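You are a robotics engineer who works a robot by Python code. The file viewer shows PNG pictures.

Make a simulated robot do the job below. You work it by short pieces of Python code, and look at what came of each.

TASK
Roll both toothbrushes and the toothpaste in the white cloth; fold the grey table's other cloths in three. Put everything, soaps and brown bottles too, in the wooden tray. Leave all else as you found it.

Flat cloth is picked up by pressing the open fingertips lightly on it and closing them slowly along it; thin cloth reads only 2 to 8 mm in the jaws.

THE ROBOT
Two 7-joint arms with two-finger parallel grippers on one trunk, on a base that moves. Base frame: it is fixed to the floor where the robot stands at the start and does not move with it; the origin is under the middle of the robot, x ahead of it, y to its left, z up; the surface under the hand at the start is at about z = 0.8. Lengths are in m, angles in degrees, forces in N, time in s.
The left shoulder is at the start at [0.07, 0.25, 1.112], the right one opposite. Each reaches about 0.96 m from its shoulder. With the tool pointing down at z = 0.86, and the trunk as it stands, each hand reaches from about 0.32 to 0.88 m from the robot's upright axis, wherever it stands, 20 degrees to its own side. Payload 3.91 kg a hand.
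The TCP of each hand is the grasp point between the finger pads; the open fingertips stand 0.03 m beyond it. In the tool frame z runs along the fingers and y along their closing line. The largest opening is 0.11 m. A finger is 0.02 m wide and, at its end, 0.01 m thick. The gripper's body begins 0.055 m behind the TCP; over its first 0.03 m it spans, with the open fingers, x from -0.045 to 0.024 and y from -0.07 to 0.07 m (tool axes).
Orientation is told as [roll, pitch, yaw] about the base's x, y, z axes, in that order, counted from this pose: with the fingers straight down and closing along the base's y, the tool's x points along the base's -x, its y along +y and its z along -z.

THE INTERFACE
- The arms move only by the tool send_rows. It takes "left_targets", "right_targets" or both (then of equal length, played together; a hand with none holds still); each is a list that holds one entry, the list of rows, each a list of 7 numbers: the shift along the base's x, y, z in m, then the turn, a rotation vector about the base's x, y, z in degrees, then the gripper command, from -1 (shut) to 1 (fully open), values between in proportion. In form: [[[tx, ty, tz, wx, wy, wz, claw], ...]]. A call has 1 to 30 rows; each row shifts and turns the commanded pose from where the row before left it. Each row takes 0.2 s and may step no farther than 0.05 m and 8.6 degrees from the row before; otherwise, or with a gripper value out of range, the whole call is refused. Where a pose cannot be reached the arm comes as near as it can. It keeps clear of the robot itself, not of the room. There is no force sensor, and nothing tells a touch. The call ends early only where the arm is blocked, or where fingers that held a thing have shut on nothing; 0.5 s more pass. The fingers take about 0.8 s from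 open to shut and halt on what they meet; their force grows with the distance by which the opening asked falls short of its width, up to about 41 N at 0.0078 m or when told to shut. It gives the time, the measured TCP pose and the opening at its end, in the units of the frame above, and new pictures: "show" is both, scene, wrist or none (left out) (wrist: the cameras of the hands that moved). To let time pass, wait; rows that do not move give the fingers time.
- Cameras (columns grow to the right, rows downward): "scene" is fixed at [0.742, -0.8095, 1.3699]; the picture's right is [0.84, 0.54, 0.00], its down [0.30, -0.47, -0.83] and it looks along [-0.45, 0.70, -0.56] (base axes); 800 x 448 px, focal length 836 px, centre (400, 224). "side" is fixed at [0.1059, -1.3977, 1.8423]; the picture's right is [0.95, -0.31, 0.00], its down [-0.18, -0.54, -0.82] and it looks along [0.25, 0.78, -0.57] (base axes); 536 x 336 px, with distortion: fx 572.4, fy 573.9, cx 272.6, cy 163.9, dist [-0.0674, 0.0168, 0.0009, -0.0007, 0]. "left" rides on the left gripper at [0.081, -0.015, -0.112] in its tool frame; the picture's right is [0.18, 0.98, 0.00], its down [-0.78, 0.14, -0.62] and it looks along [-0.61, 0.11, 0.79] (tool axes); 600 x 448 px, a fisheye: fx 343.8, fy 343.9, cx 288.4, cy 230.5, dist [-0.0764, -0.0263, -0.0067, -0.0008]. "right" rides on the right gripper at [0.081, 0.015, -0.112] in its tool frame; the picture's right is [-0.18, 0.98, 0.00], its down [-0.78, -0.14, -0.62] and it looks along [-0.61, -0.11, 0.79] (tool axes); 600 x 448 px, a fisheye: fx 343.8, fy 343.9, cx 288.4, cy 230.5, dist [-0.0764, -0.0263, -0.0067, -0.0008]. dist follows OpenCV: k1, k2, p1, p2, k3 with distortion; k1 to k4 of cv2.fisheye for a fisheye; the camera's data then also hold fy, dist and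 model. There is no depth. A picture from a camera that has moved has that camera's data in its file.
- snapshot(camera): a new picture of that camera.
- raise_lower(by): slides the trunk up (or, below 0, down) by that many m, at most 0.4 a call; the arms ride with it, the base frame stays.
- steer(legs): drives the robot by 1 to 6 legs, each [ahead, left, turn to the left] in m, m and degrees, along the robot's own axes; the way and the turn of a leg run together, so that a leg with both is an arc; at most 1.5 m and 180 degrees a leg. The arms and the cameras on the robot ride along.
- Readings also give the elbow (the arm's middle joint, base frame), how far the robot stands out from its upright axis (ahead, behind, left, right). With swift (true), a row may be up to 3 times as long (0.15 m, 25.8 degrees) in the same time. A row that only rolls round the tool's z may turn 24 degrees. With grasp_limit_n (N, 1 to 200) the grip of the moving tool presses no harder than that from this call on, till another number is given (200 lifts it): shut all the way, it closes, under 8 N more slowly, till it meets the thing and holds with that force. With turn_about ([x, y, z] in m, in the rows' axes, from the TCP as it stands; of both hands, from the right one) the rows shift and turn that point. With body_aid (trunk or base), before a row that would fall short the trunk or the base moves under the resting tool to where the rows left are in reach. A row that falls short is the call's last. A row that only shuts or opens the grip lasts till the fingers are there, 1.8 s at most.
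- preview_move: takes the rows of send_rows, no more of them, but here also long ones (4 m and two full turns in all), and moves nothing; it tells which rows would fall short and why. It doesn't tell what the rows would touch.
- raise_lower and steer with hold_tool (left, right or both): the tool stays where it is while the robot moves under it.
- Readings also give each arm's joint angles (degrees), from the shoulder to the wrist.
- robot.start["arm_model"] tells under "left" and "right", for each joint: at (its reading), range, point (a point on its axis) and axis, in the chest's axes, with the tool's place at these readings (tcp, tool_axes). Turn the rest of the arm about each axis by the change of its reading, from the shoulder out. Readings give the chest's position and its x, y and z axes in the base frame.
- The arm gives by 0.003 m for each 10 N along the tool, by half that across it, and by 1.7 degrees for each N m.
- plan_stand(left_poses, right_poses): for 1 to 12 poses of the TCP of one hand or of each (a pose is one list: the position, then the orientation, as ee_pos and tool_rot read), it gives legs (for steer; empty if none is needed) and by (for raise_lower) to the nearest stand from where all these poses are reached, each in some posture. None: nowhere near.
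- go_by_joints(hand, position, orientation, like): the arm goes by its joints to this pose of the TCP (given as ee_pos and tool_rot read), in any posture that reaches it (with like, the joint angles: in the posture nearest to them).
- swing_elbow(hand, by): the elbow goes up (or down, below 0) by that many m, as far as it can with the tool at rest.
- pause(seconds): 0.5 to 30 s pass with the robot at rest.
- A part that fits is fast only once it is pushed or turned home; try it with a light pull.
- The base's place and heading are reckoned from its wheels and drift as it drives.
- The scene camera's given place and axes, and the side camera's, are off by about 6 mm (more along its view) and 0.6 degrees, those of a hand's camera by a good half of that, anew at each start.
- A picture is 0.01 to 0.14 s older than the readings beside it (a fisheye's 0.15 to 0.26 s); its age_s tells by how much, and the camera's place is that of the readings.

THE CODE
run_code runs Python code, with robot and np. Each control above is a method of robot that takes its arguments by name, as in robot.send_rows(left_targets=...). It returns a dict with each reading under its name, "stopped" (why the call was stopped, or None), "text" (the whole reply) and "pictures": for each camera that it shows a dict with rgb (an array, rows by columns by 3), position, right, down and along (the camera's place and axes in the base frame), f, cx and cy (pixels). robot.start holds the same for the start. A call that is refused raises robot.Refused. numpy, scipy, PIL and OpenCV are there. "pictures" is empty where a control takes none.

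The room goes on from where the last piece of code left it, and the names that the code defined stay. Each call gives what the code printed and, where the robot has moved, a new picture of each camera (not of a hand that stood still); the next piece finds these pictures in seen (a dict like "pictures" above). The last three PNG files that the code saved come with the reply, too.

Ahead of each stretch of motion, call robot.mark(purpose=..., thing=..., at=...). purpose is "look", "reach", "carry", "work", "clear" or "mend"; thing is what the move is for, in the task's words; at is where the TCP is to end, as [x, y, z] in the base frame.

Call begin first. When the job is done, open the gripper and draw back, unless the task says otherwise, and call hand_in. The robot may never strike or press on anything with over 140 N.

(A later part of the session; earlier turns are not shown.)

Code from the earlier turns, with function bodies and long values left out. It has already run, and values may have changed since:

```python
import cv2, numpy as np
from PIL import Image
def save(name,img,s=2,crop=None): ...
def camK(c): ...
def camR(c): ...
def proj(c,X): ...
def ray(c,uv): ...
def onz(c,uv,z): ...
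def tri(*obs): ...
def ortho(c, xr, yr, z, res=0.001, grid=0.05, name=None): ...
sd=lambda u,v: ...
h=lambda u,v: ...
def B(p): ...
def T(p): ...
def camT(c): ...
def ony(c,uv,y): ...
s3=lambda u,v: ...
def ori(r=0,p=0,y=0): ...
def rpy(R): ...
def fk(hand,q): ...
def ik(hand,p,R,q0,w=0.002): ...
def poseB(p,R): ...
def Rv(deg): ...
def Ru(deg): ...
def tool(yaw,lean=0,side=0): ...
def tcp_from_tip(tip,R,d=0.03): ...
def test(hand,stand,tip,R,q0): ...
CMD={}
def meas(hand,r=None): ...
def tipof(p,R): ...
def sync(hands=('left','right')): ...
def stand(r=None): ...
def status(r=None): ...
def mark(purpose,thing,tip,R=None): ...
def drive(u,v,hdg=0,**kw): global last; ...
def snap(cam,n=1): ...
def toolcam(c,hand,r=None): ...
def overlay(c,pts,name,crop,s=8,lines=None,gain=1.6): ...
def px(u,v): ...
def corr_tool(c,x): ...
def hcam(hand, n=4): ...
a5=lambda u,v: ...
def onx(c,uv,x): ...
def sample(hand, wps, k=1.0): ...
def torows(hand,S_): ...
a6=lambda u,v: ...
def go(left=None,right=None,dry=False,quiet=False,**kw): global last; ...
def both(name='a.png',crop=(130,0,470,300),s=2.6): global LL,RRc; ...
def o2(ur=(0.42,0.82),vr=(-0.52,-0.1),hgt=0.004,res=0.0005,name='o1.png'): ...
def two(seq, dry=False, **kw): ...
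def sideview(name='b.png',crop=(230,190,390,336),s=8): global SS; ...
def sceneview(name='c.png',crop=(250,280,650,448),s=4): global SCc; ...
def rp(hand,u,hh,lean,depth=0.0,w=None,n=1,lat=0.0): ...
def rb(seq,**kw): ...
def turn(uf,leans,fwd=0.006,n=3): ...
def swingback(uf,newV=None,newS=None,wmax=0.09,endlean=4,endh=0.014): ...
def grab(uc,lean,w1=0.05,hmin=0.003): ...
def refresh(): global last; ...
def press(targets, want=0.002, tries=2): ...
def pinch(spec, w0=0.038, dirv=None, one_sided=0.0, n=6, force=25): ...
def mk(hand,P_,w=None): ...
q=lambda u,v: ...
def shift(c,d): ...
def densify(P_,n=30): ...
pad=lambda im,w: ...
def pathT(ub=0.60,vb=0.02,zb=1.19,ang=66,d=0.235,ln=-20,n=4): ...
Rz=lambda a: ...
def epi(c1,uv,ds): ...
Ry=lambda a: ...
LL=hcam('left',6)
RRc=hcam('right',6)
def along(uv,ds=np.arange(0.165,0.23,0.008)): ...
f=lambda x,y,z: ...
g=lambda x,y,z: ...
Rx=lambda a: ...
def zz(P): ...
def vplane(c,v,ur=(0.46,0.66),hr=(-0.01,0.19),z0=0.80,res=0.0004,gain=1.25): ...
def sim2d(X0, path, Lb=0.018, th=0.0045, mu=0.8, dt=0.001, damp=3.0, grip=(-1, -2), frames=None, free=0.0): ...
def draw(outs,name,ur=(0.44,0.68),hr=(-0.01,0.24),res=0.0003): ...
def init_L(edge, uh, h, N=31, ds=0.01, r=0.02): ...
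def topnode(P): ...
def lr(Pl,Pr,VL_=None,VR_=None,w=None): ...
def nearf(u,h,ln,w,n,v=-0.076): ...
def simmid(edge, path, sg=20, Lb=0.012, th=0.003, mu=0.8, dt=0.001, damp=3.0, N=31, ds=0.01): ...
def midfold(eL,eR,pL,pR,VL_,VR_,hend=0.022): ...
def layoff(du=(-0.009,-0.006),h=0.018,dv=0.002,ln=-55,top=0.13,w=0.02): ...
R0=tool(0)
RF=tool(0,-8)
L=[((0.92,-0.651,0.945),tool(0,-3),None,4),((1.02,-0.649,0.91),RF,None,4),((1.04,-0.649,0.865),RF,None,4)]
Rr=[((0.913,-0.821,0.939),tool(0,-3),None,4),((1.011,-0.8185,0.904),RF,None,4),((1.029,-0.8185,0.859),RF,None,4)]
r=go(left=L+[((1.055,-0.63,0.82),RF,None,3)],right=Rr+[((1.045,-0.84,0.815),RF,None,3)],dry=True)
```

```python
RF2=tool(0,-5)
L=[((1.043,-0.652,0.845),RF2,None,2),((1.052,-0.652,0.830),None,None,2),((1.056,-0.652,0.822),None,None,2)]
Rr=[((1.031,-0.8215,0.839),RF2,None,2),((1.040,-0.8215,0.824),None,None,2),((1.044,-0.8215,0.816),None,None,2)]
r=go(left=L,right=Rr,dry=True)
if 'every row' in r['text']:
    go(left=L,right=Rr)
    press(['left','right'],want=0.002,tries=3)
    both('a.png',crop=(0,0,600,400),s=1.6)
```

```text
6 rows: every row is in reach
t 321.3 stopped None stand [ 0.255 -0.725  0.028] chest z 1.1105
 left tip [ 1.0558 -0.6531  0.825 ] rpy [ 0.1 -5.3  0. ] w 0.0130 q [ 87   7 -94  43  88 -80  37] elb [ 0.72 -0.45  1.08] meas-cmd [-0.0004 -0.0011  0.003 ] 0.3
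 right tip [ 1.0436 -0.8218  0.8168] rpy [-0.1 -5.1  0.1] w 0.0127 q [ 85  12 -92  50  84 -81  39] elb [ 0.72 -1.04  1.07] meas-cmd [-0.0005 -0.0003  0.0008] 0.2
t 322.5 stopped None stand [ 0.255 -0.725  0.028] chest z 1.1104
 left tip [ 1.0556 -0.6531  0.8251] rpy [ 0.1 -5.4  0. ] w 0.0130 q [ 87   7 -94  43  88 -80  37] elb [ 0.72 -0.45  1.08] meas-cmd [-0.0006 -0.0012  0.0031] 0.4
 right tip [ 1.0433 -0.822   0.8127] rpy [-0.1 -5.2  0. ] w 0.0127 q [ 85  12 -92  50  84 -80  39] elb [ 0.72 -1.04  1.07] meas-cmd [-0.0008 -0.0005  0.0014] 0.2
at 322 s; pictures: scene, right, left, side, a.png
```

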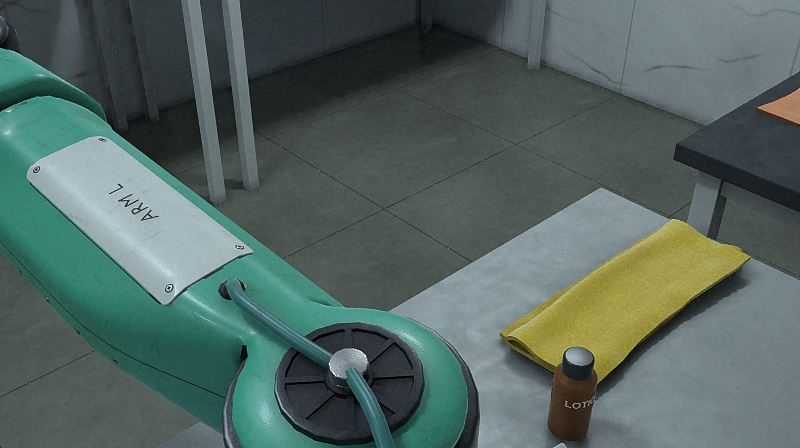

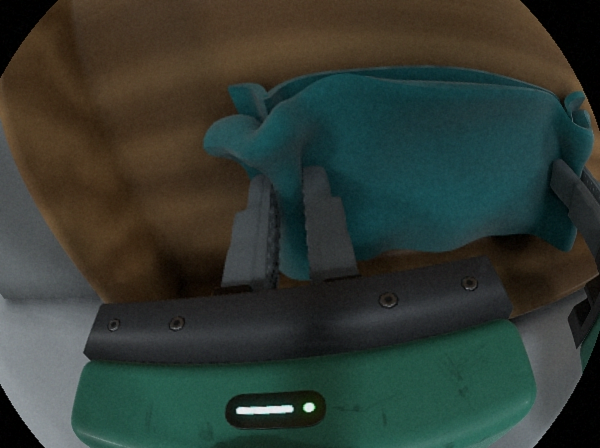

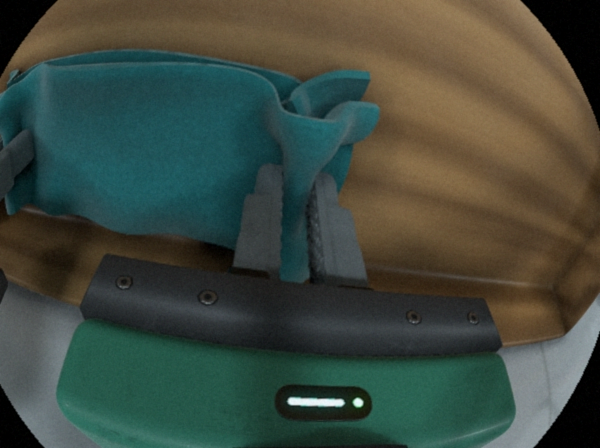

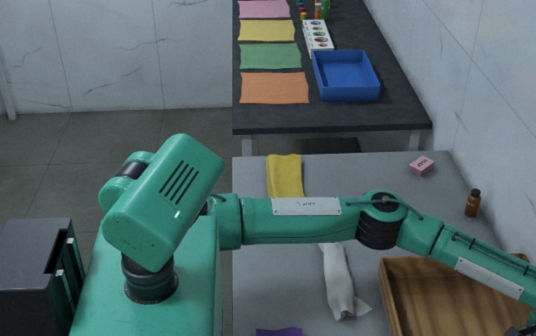

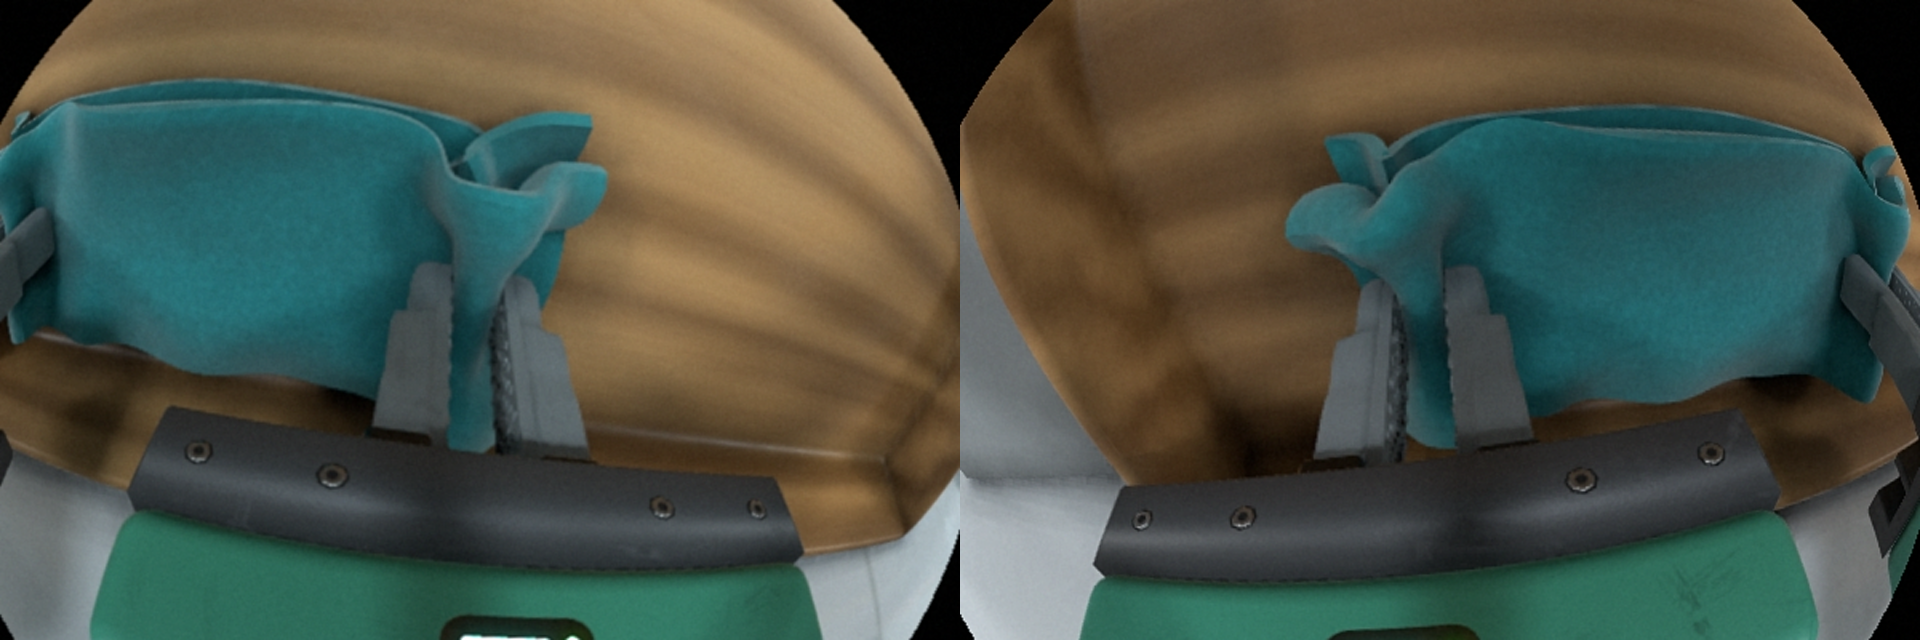

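```python
tl=tipof(*CMD['left']);tr=tipof(*CMD['right'])
mark('clear','teal cloth',tl+[-0.04,0.021,0.10],RF2)
go(left=[(tl+[0,0.001,0.001],None,0.016,1),(tl+[0,0.022,0.001],None,0.057,6)],right=[(tr+[0,-0.001,-0.0006],None,0.016,1),(tr+[0,-0.022,-0.0006],None,0.057,6)])
both('a.png',crop=(0,0,600,400),s=1.6)
```

```text
t 324.2 stopped None stand [ 0.255 -0.725  0.028] chest z 1.1112
 left tip [ 1.0548 -0.6306  0.8244] rpy [-0.2 -5.1  0. ] w 0.0572 q [ 86  10 -94  46  88 -80  37] elb [ 0.72 -0.43  1.09] meas-cmd [-0.0012 -0.0005  0.0014] 0.2
 right tip [ 1.0433 -0.8436  0.8117] rpy [ 0.2 -5.1  0. ] w 0.0577 q [ 85  14 -93  52  86 -79  38] elb [ 0.71 -1.05  1.08] meas-cmd [-0.0007 -0.0002  0.001 ] 0.2
at 325 s; pictures: scene, right, left, side, a.png
```

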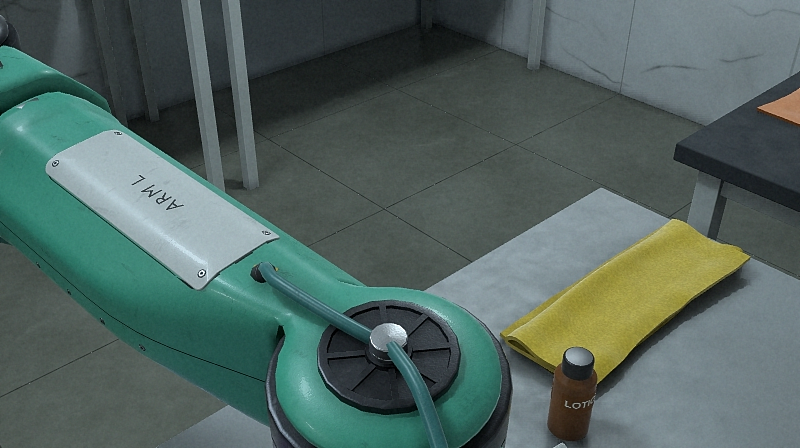

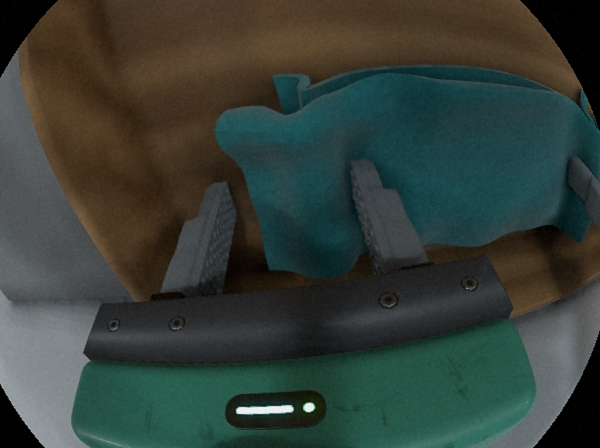

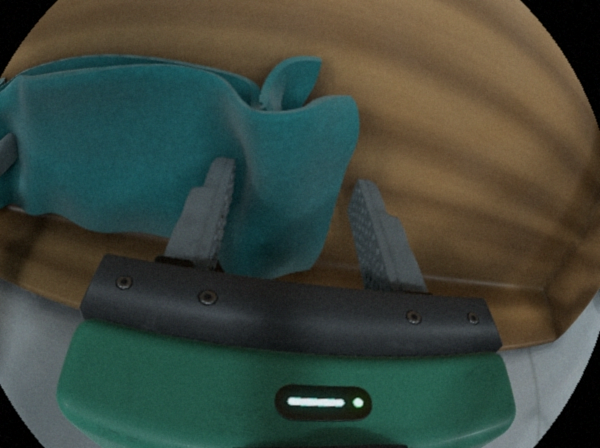

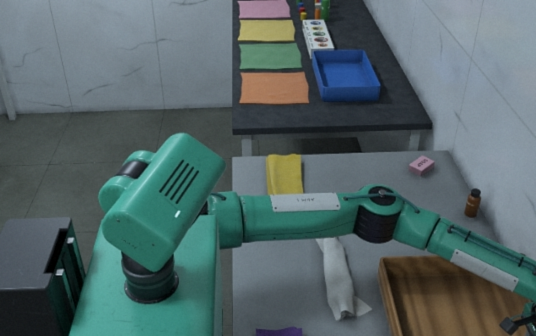

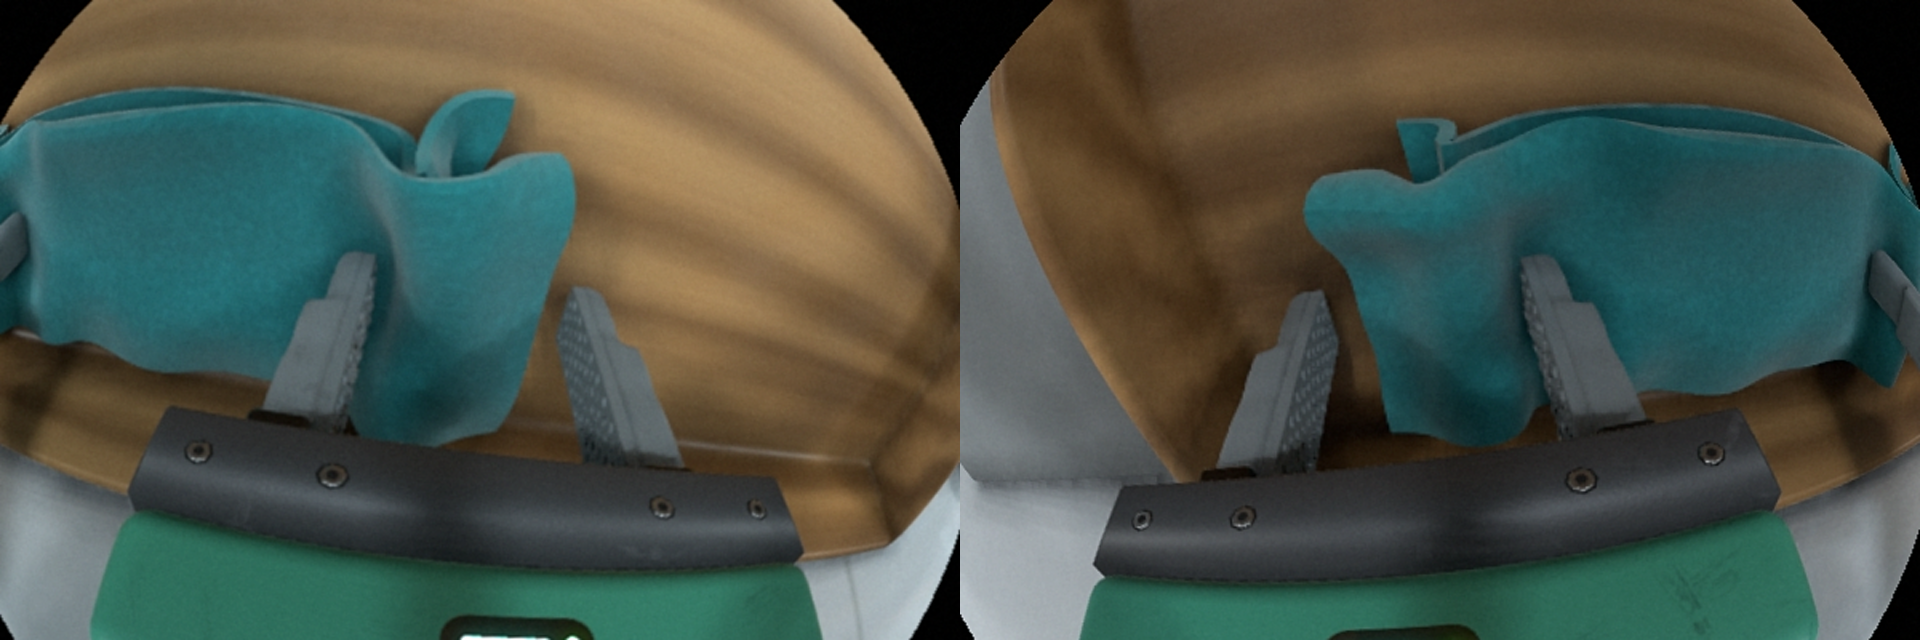

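```python
a=overlay(LL,[],None,(180,30,420,300),4,gain=1.7);b=overlay(RRc,[],None,(180,30,420,300),4,gain=1.9)
Image.fromarray(np.hstack([a,b])).save('a.png')
a=ortho(LL,(0.96,1.14),(-0.72,-0.57),0.8245-0.006,res=0.0002,grid=0.02);b=ortho(RRc,(0.96,1.14),(-0.90,-0.75),0.8117-0.006,res=0.0002,grid=0.02)
Image.fromarray(np.clip(np.hstack([a,b])*1.6,0,255).astype(np.uint8)).save('o1.png')
```

```text
at 325 s; pictures: a.png, o1.png
```

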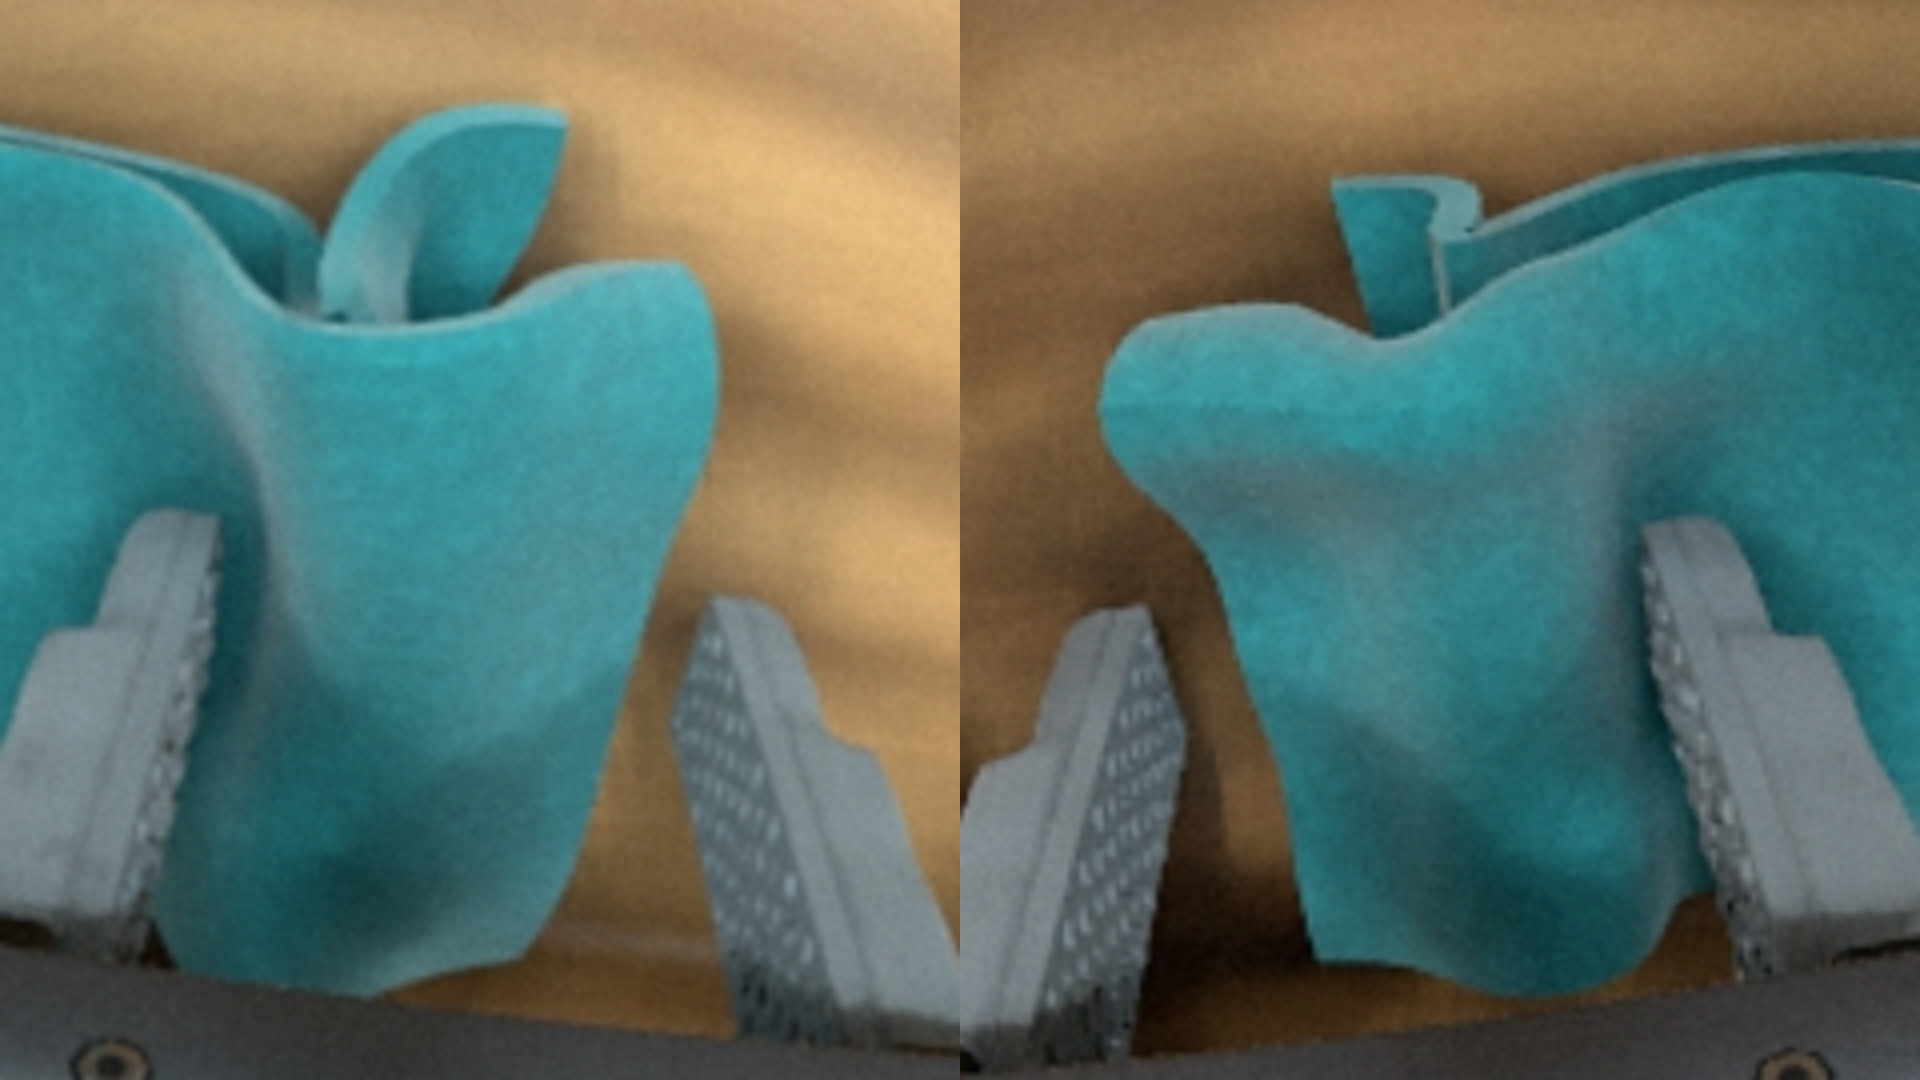

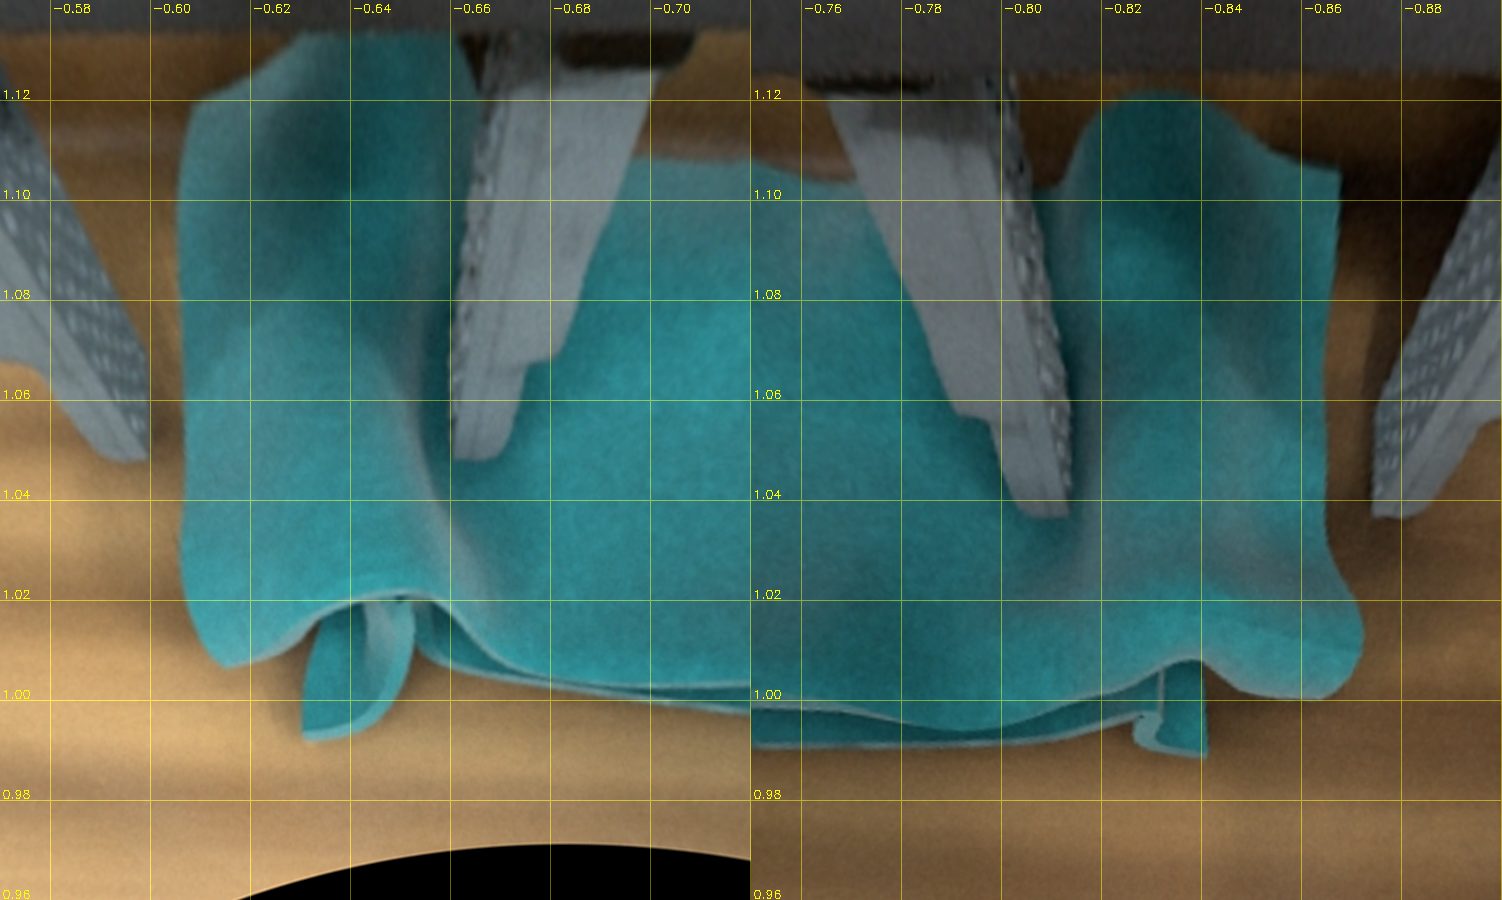

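```python
RLs,RRs=tool(-25),tool(25)
mark('mend','teal cloth',(0.986,-0.613,0.817),RLs)
L=[((1.05,-0.632,0.86),None,None,2),((0.99,-0.648,0.858),tool(-20,-2),0.03,3),((0.974,-0.6516,0.832),RLs,None,3),((0.9857,-0.6516,0.8235),None,None,2),((0.9857,-0.6516,0.816),None,None,2)]
Rr=[((1.04,-0.842,0.848),None,None,2),((0.985,-0.828,0.846),tool(20,-2),0.03,3),((0.970,-0.825,0.821),RRs,None,3),((0.9817,-0.825,0.8125),None,None,2),((0.9817,-0.825,0.805),None,None,2)]
r=go(left=L,right=Rr,dry=True)
if 'every row' in r['text']:
    go(left=L,right=Rr,quiet=True)
    press(['left','right'],want=0.0016,tries=2)
    a=overlay(hcam('left'),[],None,(180,30,420,300),4,gain=1.7);b=overlay(hcam('right'),[],None,(180,30,420,300),4,gain=1.9)
    Image.fromarray(np.hstack([a,b])).save('a.png')
```

```text
14 rows: every row is in reach
t 328.6 stopped None stand [ 0.255 -0.725  0.028] chest z 1.114
 left tip [ 0.9841 -0.6521  0.8137] rpy [  0.    0.  -24.8] w 0.0299 q [ 86  14 -95  61  90 -82  22] elb [ 0.72 -0.4   1.09] meas-cmd [-0.0016 -0.0005  0.0008] 0.2
 right tip [ 0.9813 -0.8256  0.8036] rpy [ 0.1  0.  25. ] w 0.0304 q [ 84  18 -93  64  87 -83  21] elb [ 0.71 -1.08  1.07] meas-cmd [-0.0004 -0.0006  0.0017] 0.1
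at 329 s; pictures: scene, right, left, side, a.png
```

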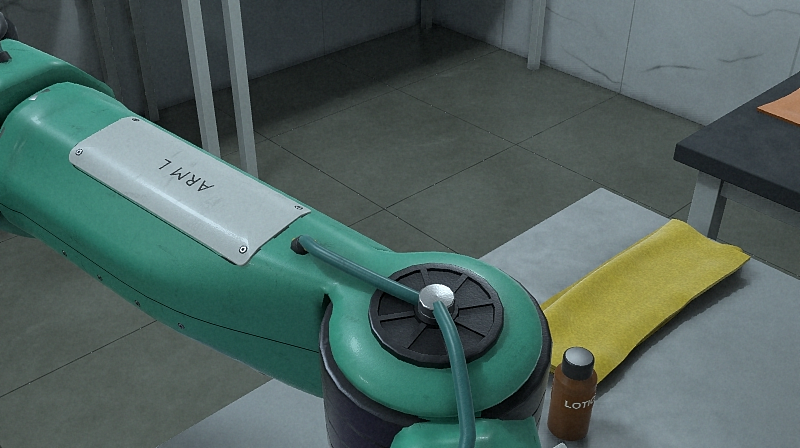

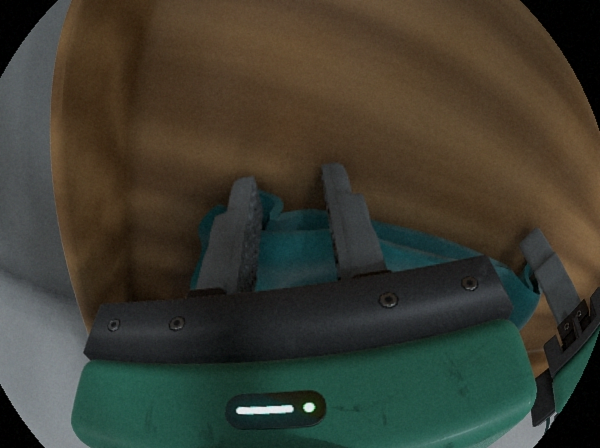

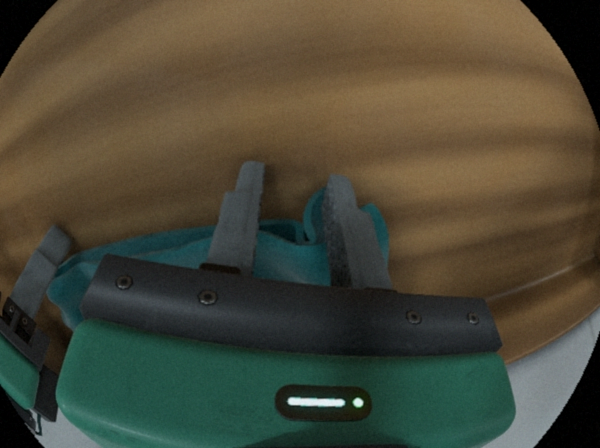

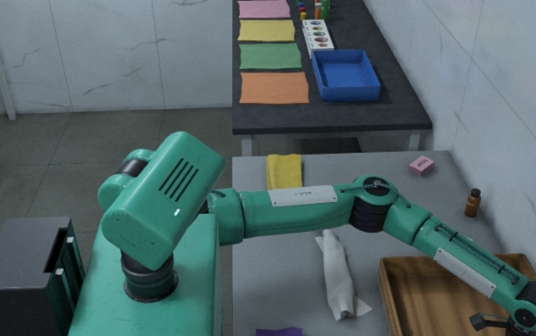

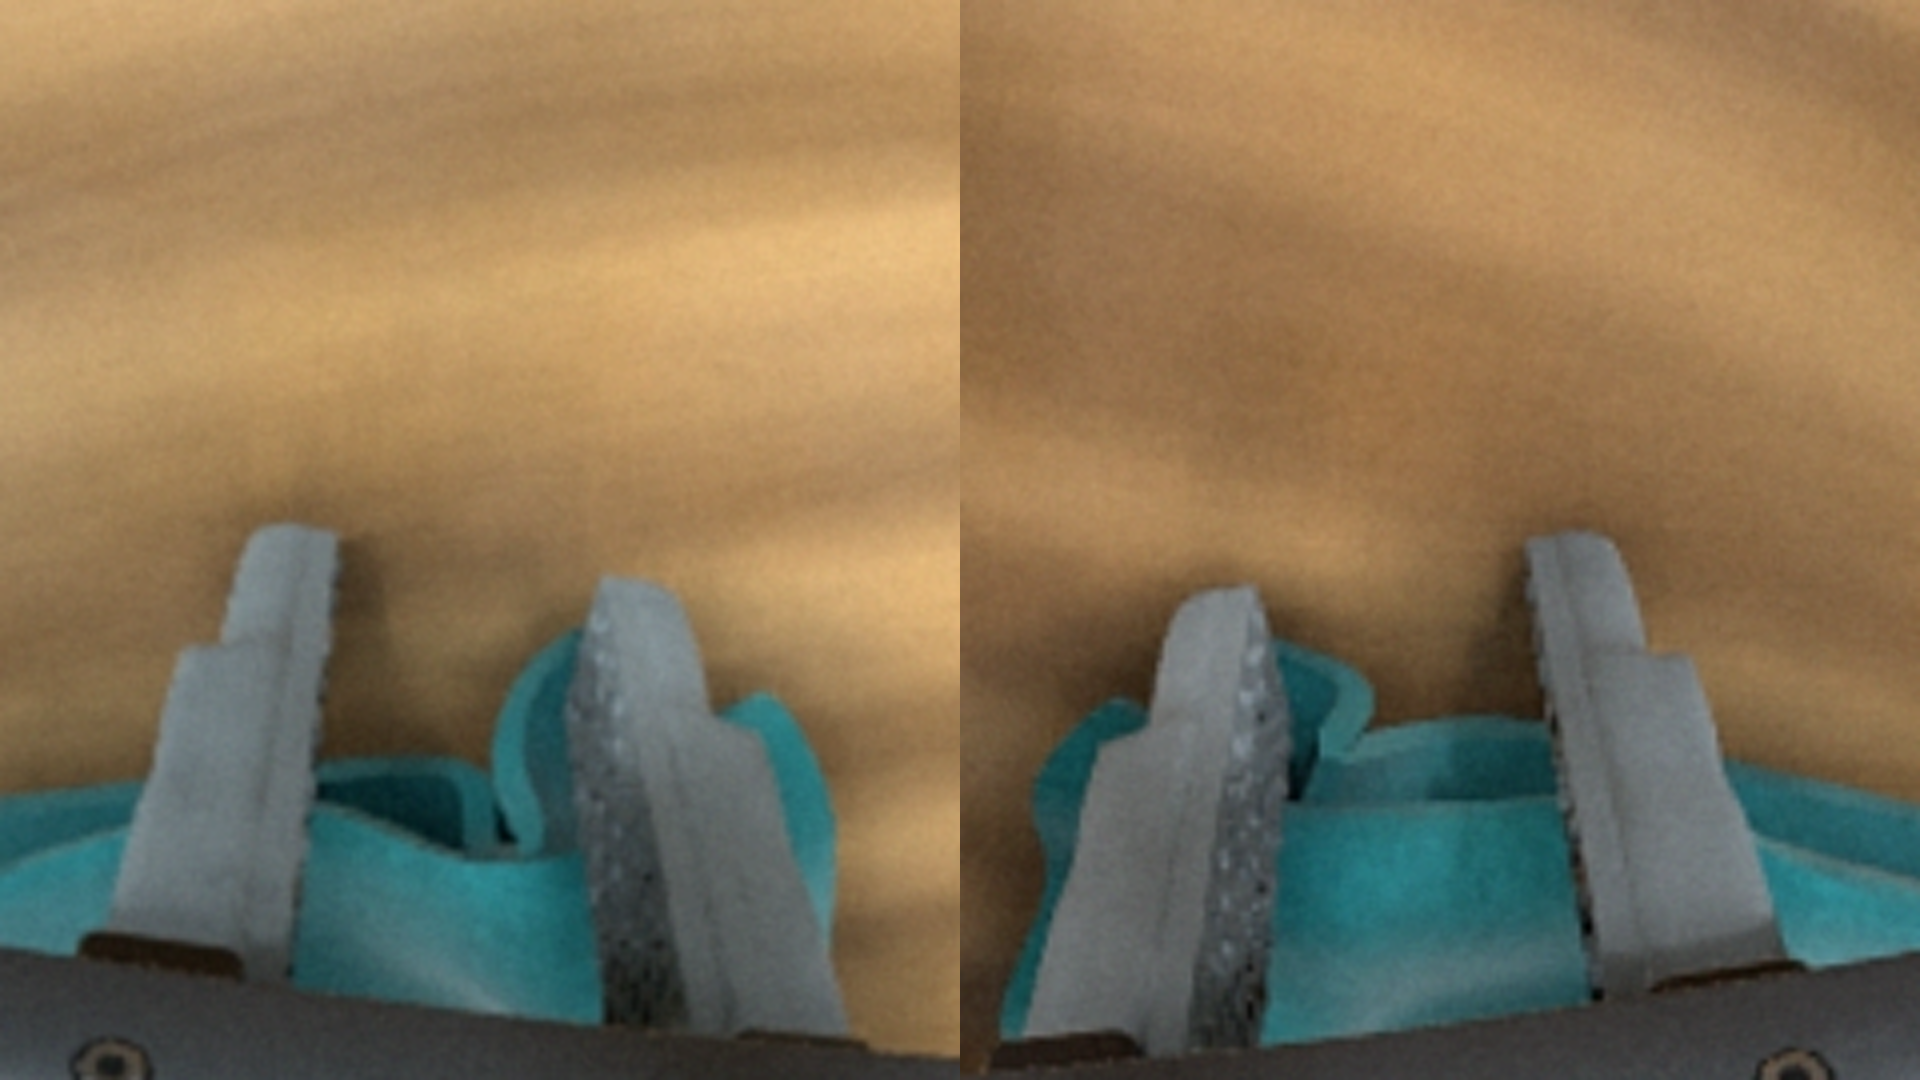

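```python
tl=tipof(*CMD['left']);tr=tipof(*CMD['right'])
go(left=[(tl+[0,0,-0.0015],None,None,1),(tl+[0.003,0.036,-0.0015],None,None,5)],right=[(tr+[0,0,-0.0003],None,None,1),(tr+[0.003,-0.036,-0.0003],None,None,5)])
a=overlay(hcam('left'),[],None,(160,100,440,300),3.4,gain=1.7);b=overlay(hcam('right'),[],None,(160,100,440,300),3.4,gain=1.9)
Image.fromarray(np.hstack([a,b])).save('a.png')
```

```text
t 330.3 stopped None stand [ 0.255 -0.725  0.028] chest z 1.1139
 left tip [ 0.9874 -0.6161  0.8127] rpy [  0.    0.  -24.8] w 0.0299 q [ 86  18 -95  63  89 -82  20] elb [ 0.71 -0.37  1.08] meas-cmd [-0.0013 -0.0005  0.0013] 0.2
 right tip [ 0.984  -0.8618  0.8027] rpy [ 0.2  0.  25.1] w 0.0304 q [ 84  22 -92  65  86 -83  19] elb [ 0.7  -1.1   1.07] meas-cmd [-0.0007 -0.0009  0.0011] 0.2
at 330 s; pictures: scene, right, left, side, a.png
```

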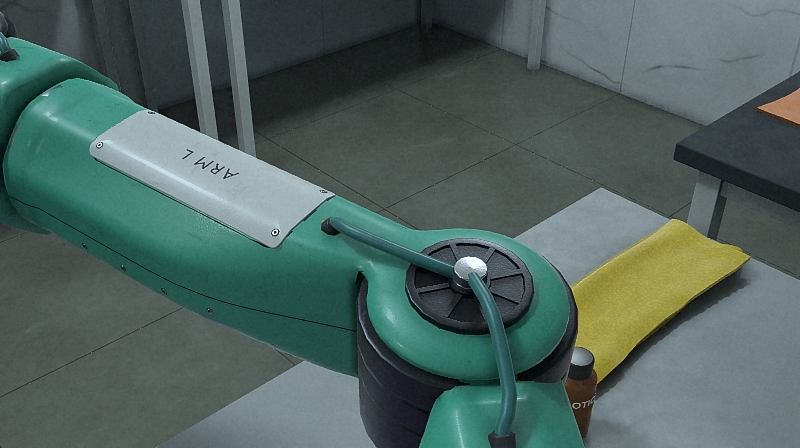

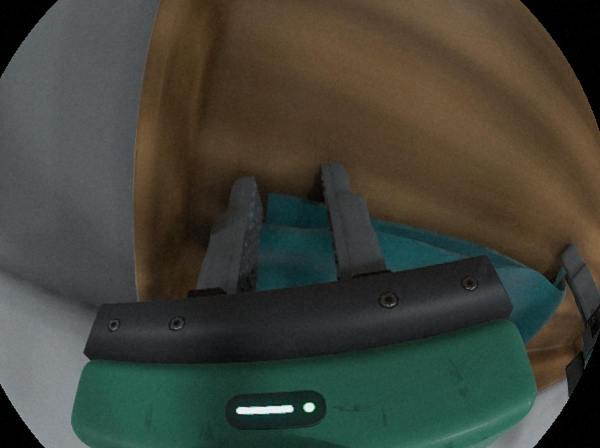

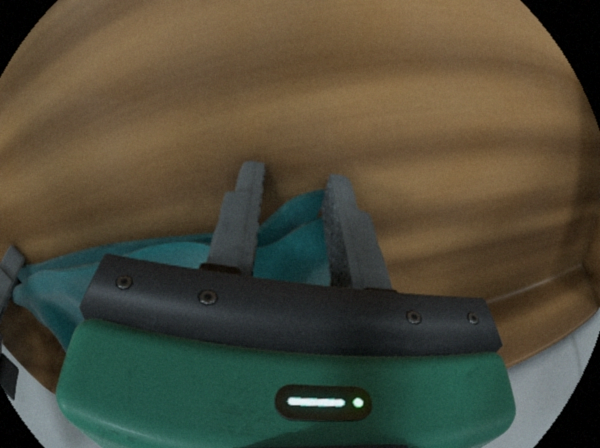

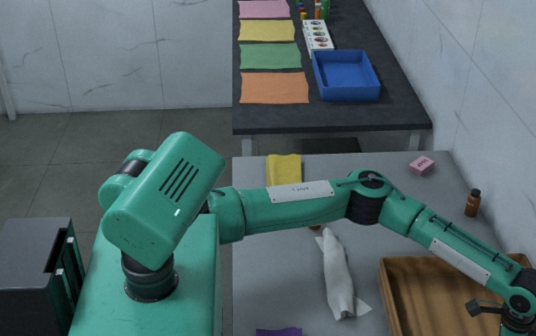

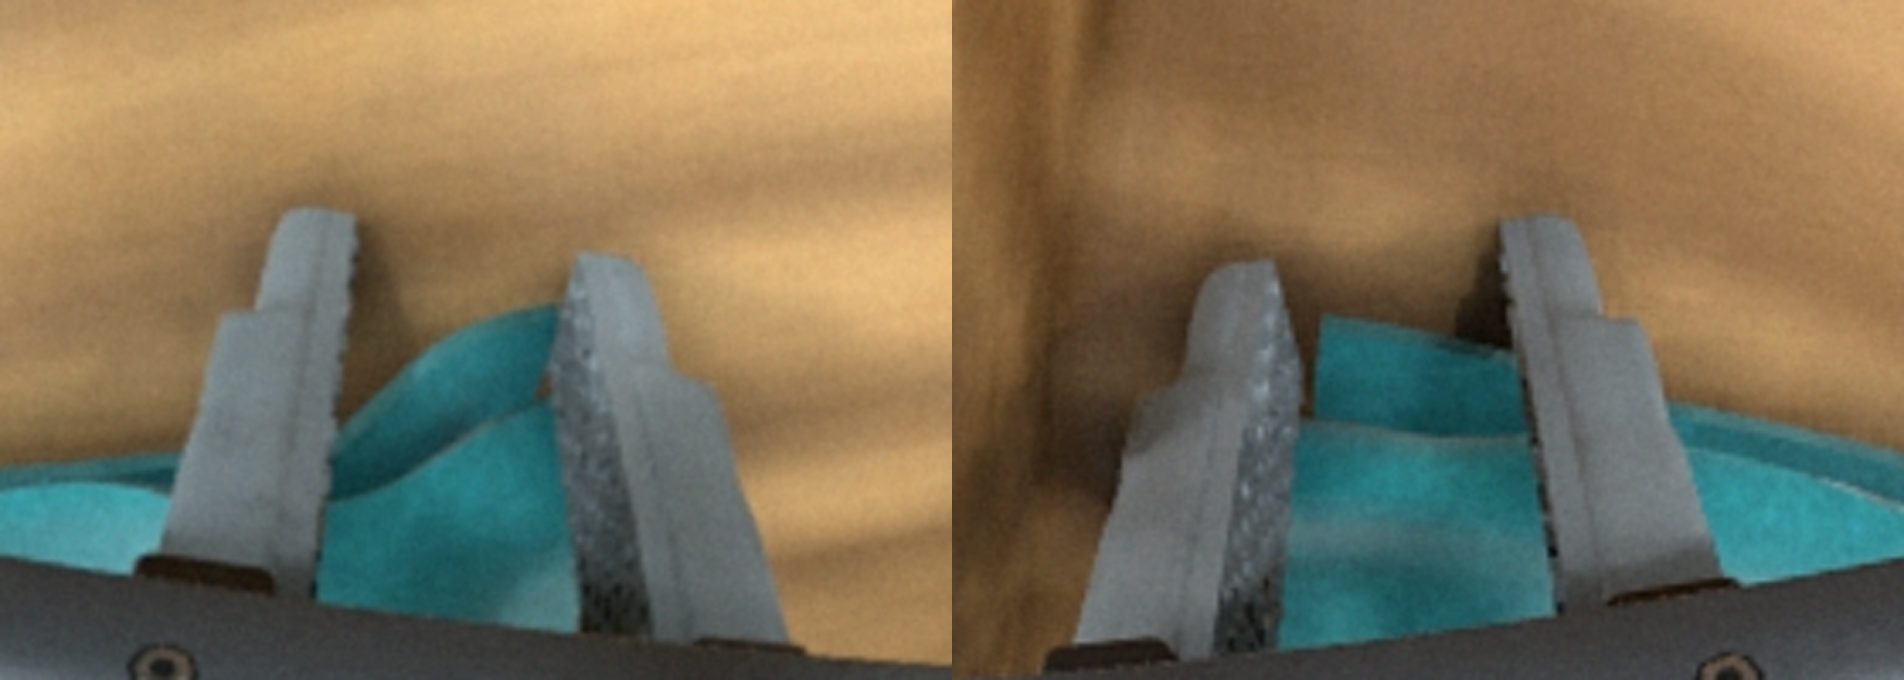

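```python
tl=tipof(*CMD['left']);tr=tipof(*CMD['right'])
mark('clear','teal cloth',(1.03,-0.63,0.92),R0)
go(left=[(tl+[0.001,0.008,-0.0005],None,None,2),(tl+[-0.004,0.008,0.03],None,None,2),((1.03,-0.63,0.915),tool(0,-5),0.055,5)],
   right=[(tr,None,None,2),(tr+[-0.005,0.002,0.03],None,None,2),((1.02,-0.845,0.905),tool(0,-5),0.055,5)])
both('a.png',crop=(0,0,600,330),s=1.6)
a=ortho(LL,(0.94,1.15),(-0.93,-0.54),0.8245-0.002,res=0.0004);b=ortho(RRc,(0.94,1.15),(-0.93,-0.54),0.8117-0.002,res=0.0004)
Image.fromarray(np.clip(np.hstack([a,b])*1.5,0,255).astype(np.uint8)).save('o1.png')
```

```text
t 332.5 stopped None stand [ 0.255 -0.725  0.028] chest z 1.1122
 left tip [ 1.0285 -0.6307  0.9166] rpy [ 0.1 -5.  -0.1] w 0.0549 q [ 93  14 -92  56  90 -87  42] elb [ 0.72 -0.4   1.13] meas-cmd [-0.0015 -0.0007  0.0016] 0.1
 right tip [ 1.0194 -0.8456  0.9062] rpy [ 0.2 -4.9  0.1] w 0.0554 q [ 92  18 -90  61  88 -87  43] elb [ 0.71 -1.08  1.12] meas-cmd [-0.0006 -0.0007  0.0012] 0.3
at 333 s; pictures: scene, right, left, side, a.png, o1.png
```

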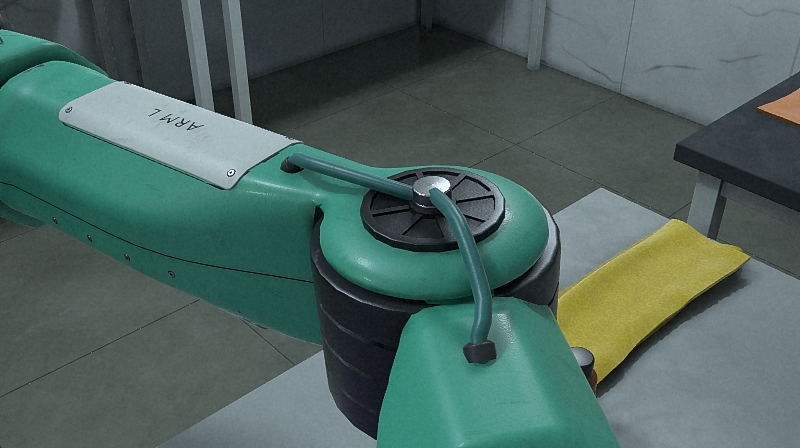

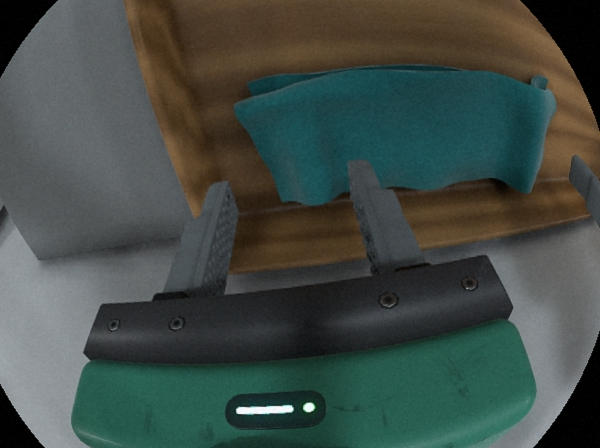

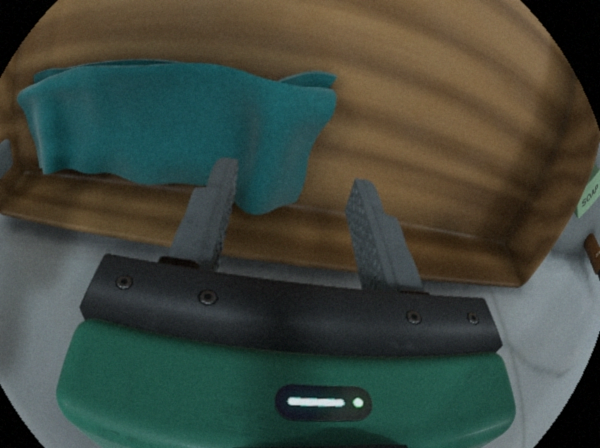

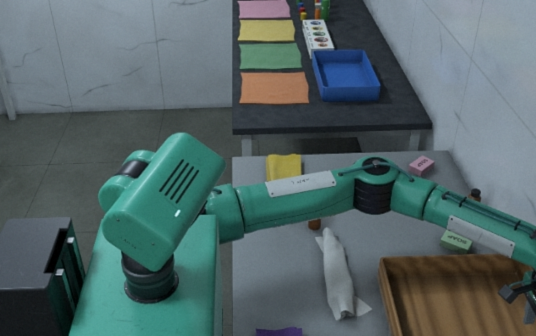

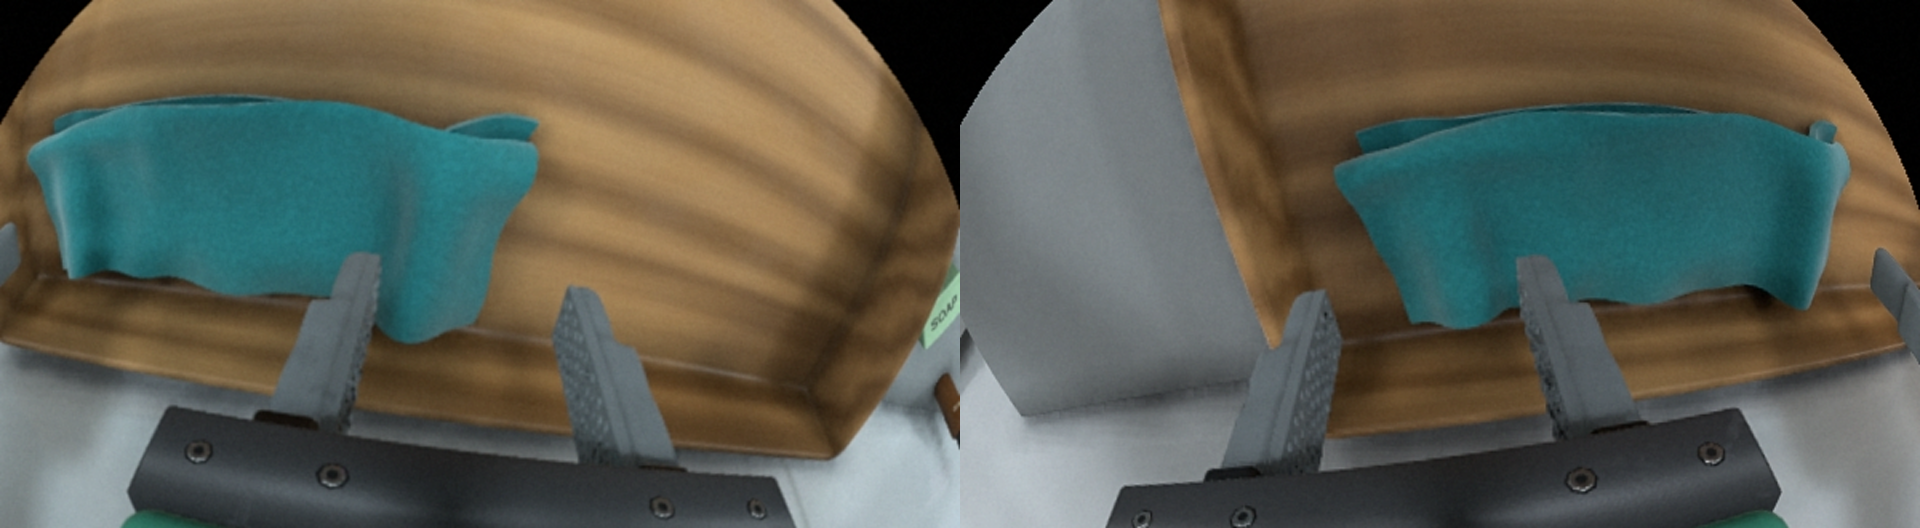

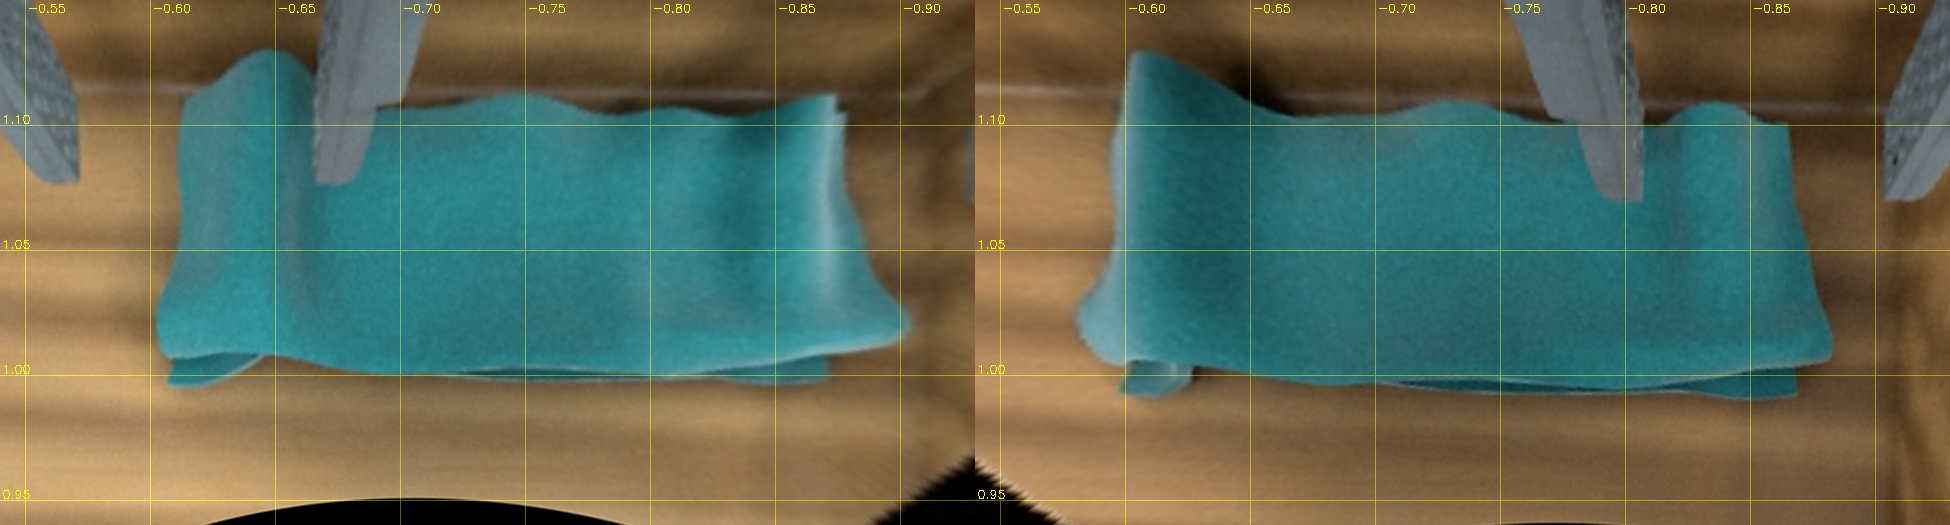

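```python
RP=tool(0,-10);FL,FR_=0.8155,0.803
L=[((1.075,-0.640,FL+0.06),RP,0.012,4),((1.080,-0.640,FL+0.038),None,None,2),((1.080,-0.635,FL+0.023),None,None,2),((1.080,-0.629,FL+0.008),None,None,3)]
Rr=[((1.065,-0.836,FR_+0.055),RP,0.012,4),((1.070,-0.836,FR_+0.032),None,None,2),((1.070,-0.838,FR_+0.021),None,None,2),((1.070,-0.842,FR_+0.008),None,None,3)]
r=go(left=L,right=Rr,dry=True)
if 'every row' in r['text']:
    mark('mend','teal cloth',L[-1][0],RP)
    go(left=L,right=Rr)
    a=overlay(hcam('left'),[],None,(140,0,460,280),3,gain=1.7);b=overlay(hcam('right'),[],None,(140,0,460,280),3,gain=1.9)
    Image.fromarray(np.hstack([a,b])).save('a.png')
```

```text
11 rows: every row is in reach
t 335.2 stopped None stand [ 0.255 -0.725  0.028] chest z 1.1119
 left tip [ 1.079  -0.6296  0.828 ] rpy [ -0.4 -10.3  -0.2] w 0.0117 q [ 86   8 -95  43  86 -75  36] elb [ 0.72 -0.44  1.09] meas-cmd [-0.0011 -0.0004  0.0045] 0.6
 right tip [ 1.0683 -0.8418  0.8156] rpy [  0.3 -10.   -0.1] w 0.0104 q [ 85  12 -93  48  83 -75  37] elb [ 0.72 -1.04  1.08] meas-cmd [-0.0017 -0.      0.0046] 0.3
at 335 s; pictures: scene, right, left, side, a.png
```

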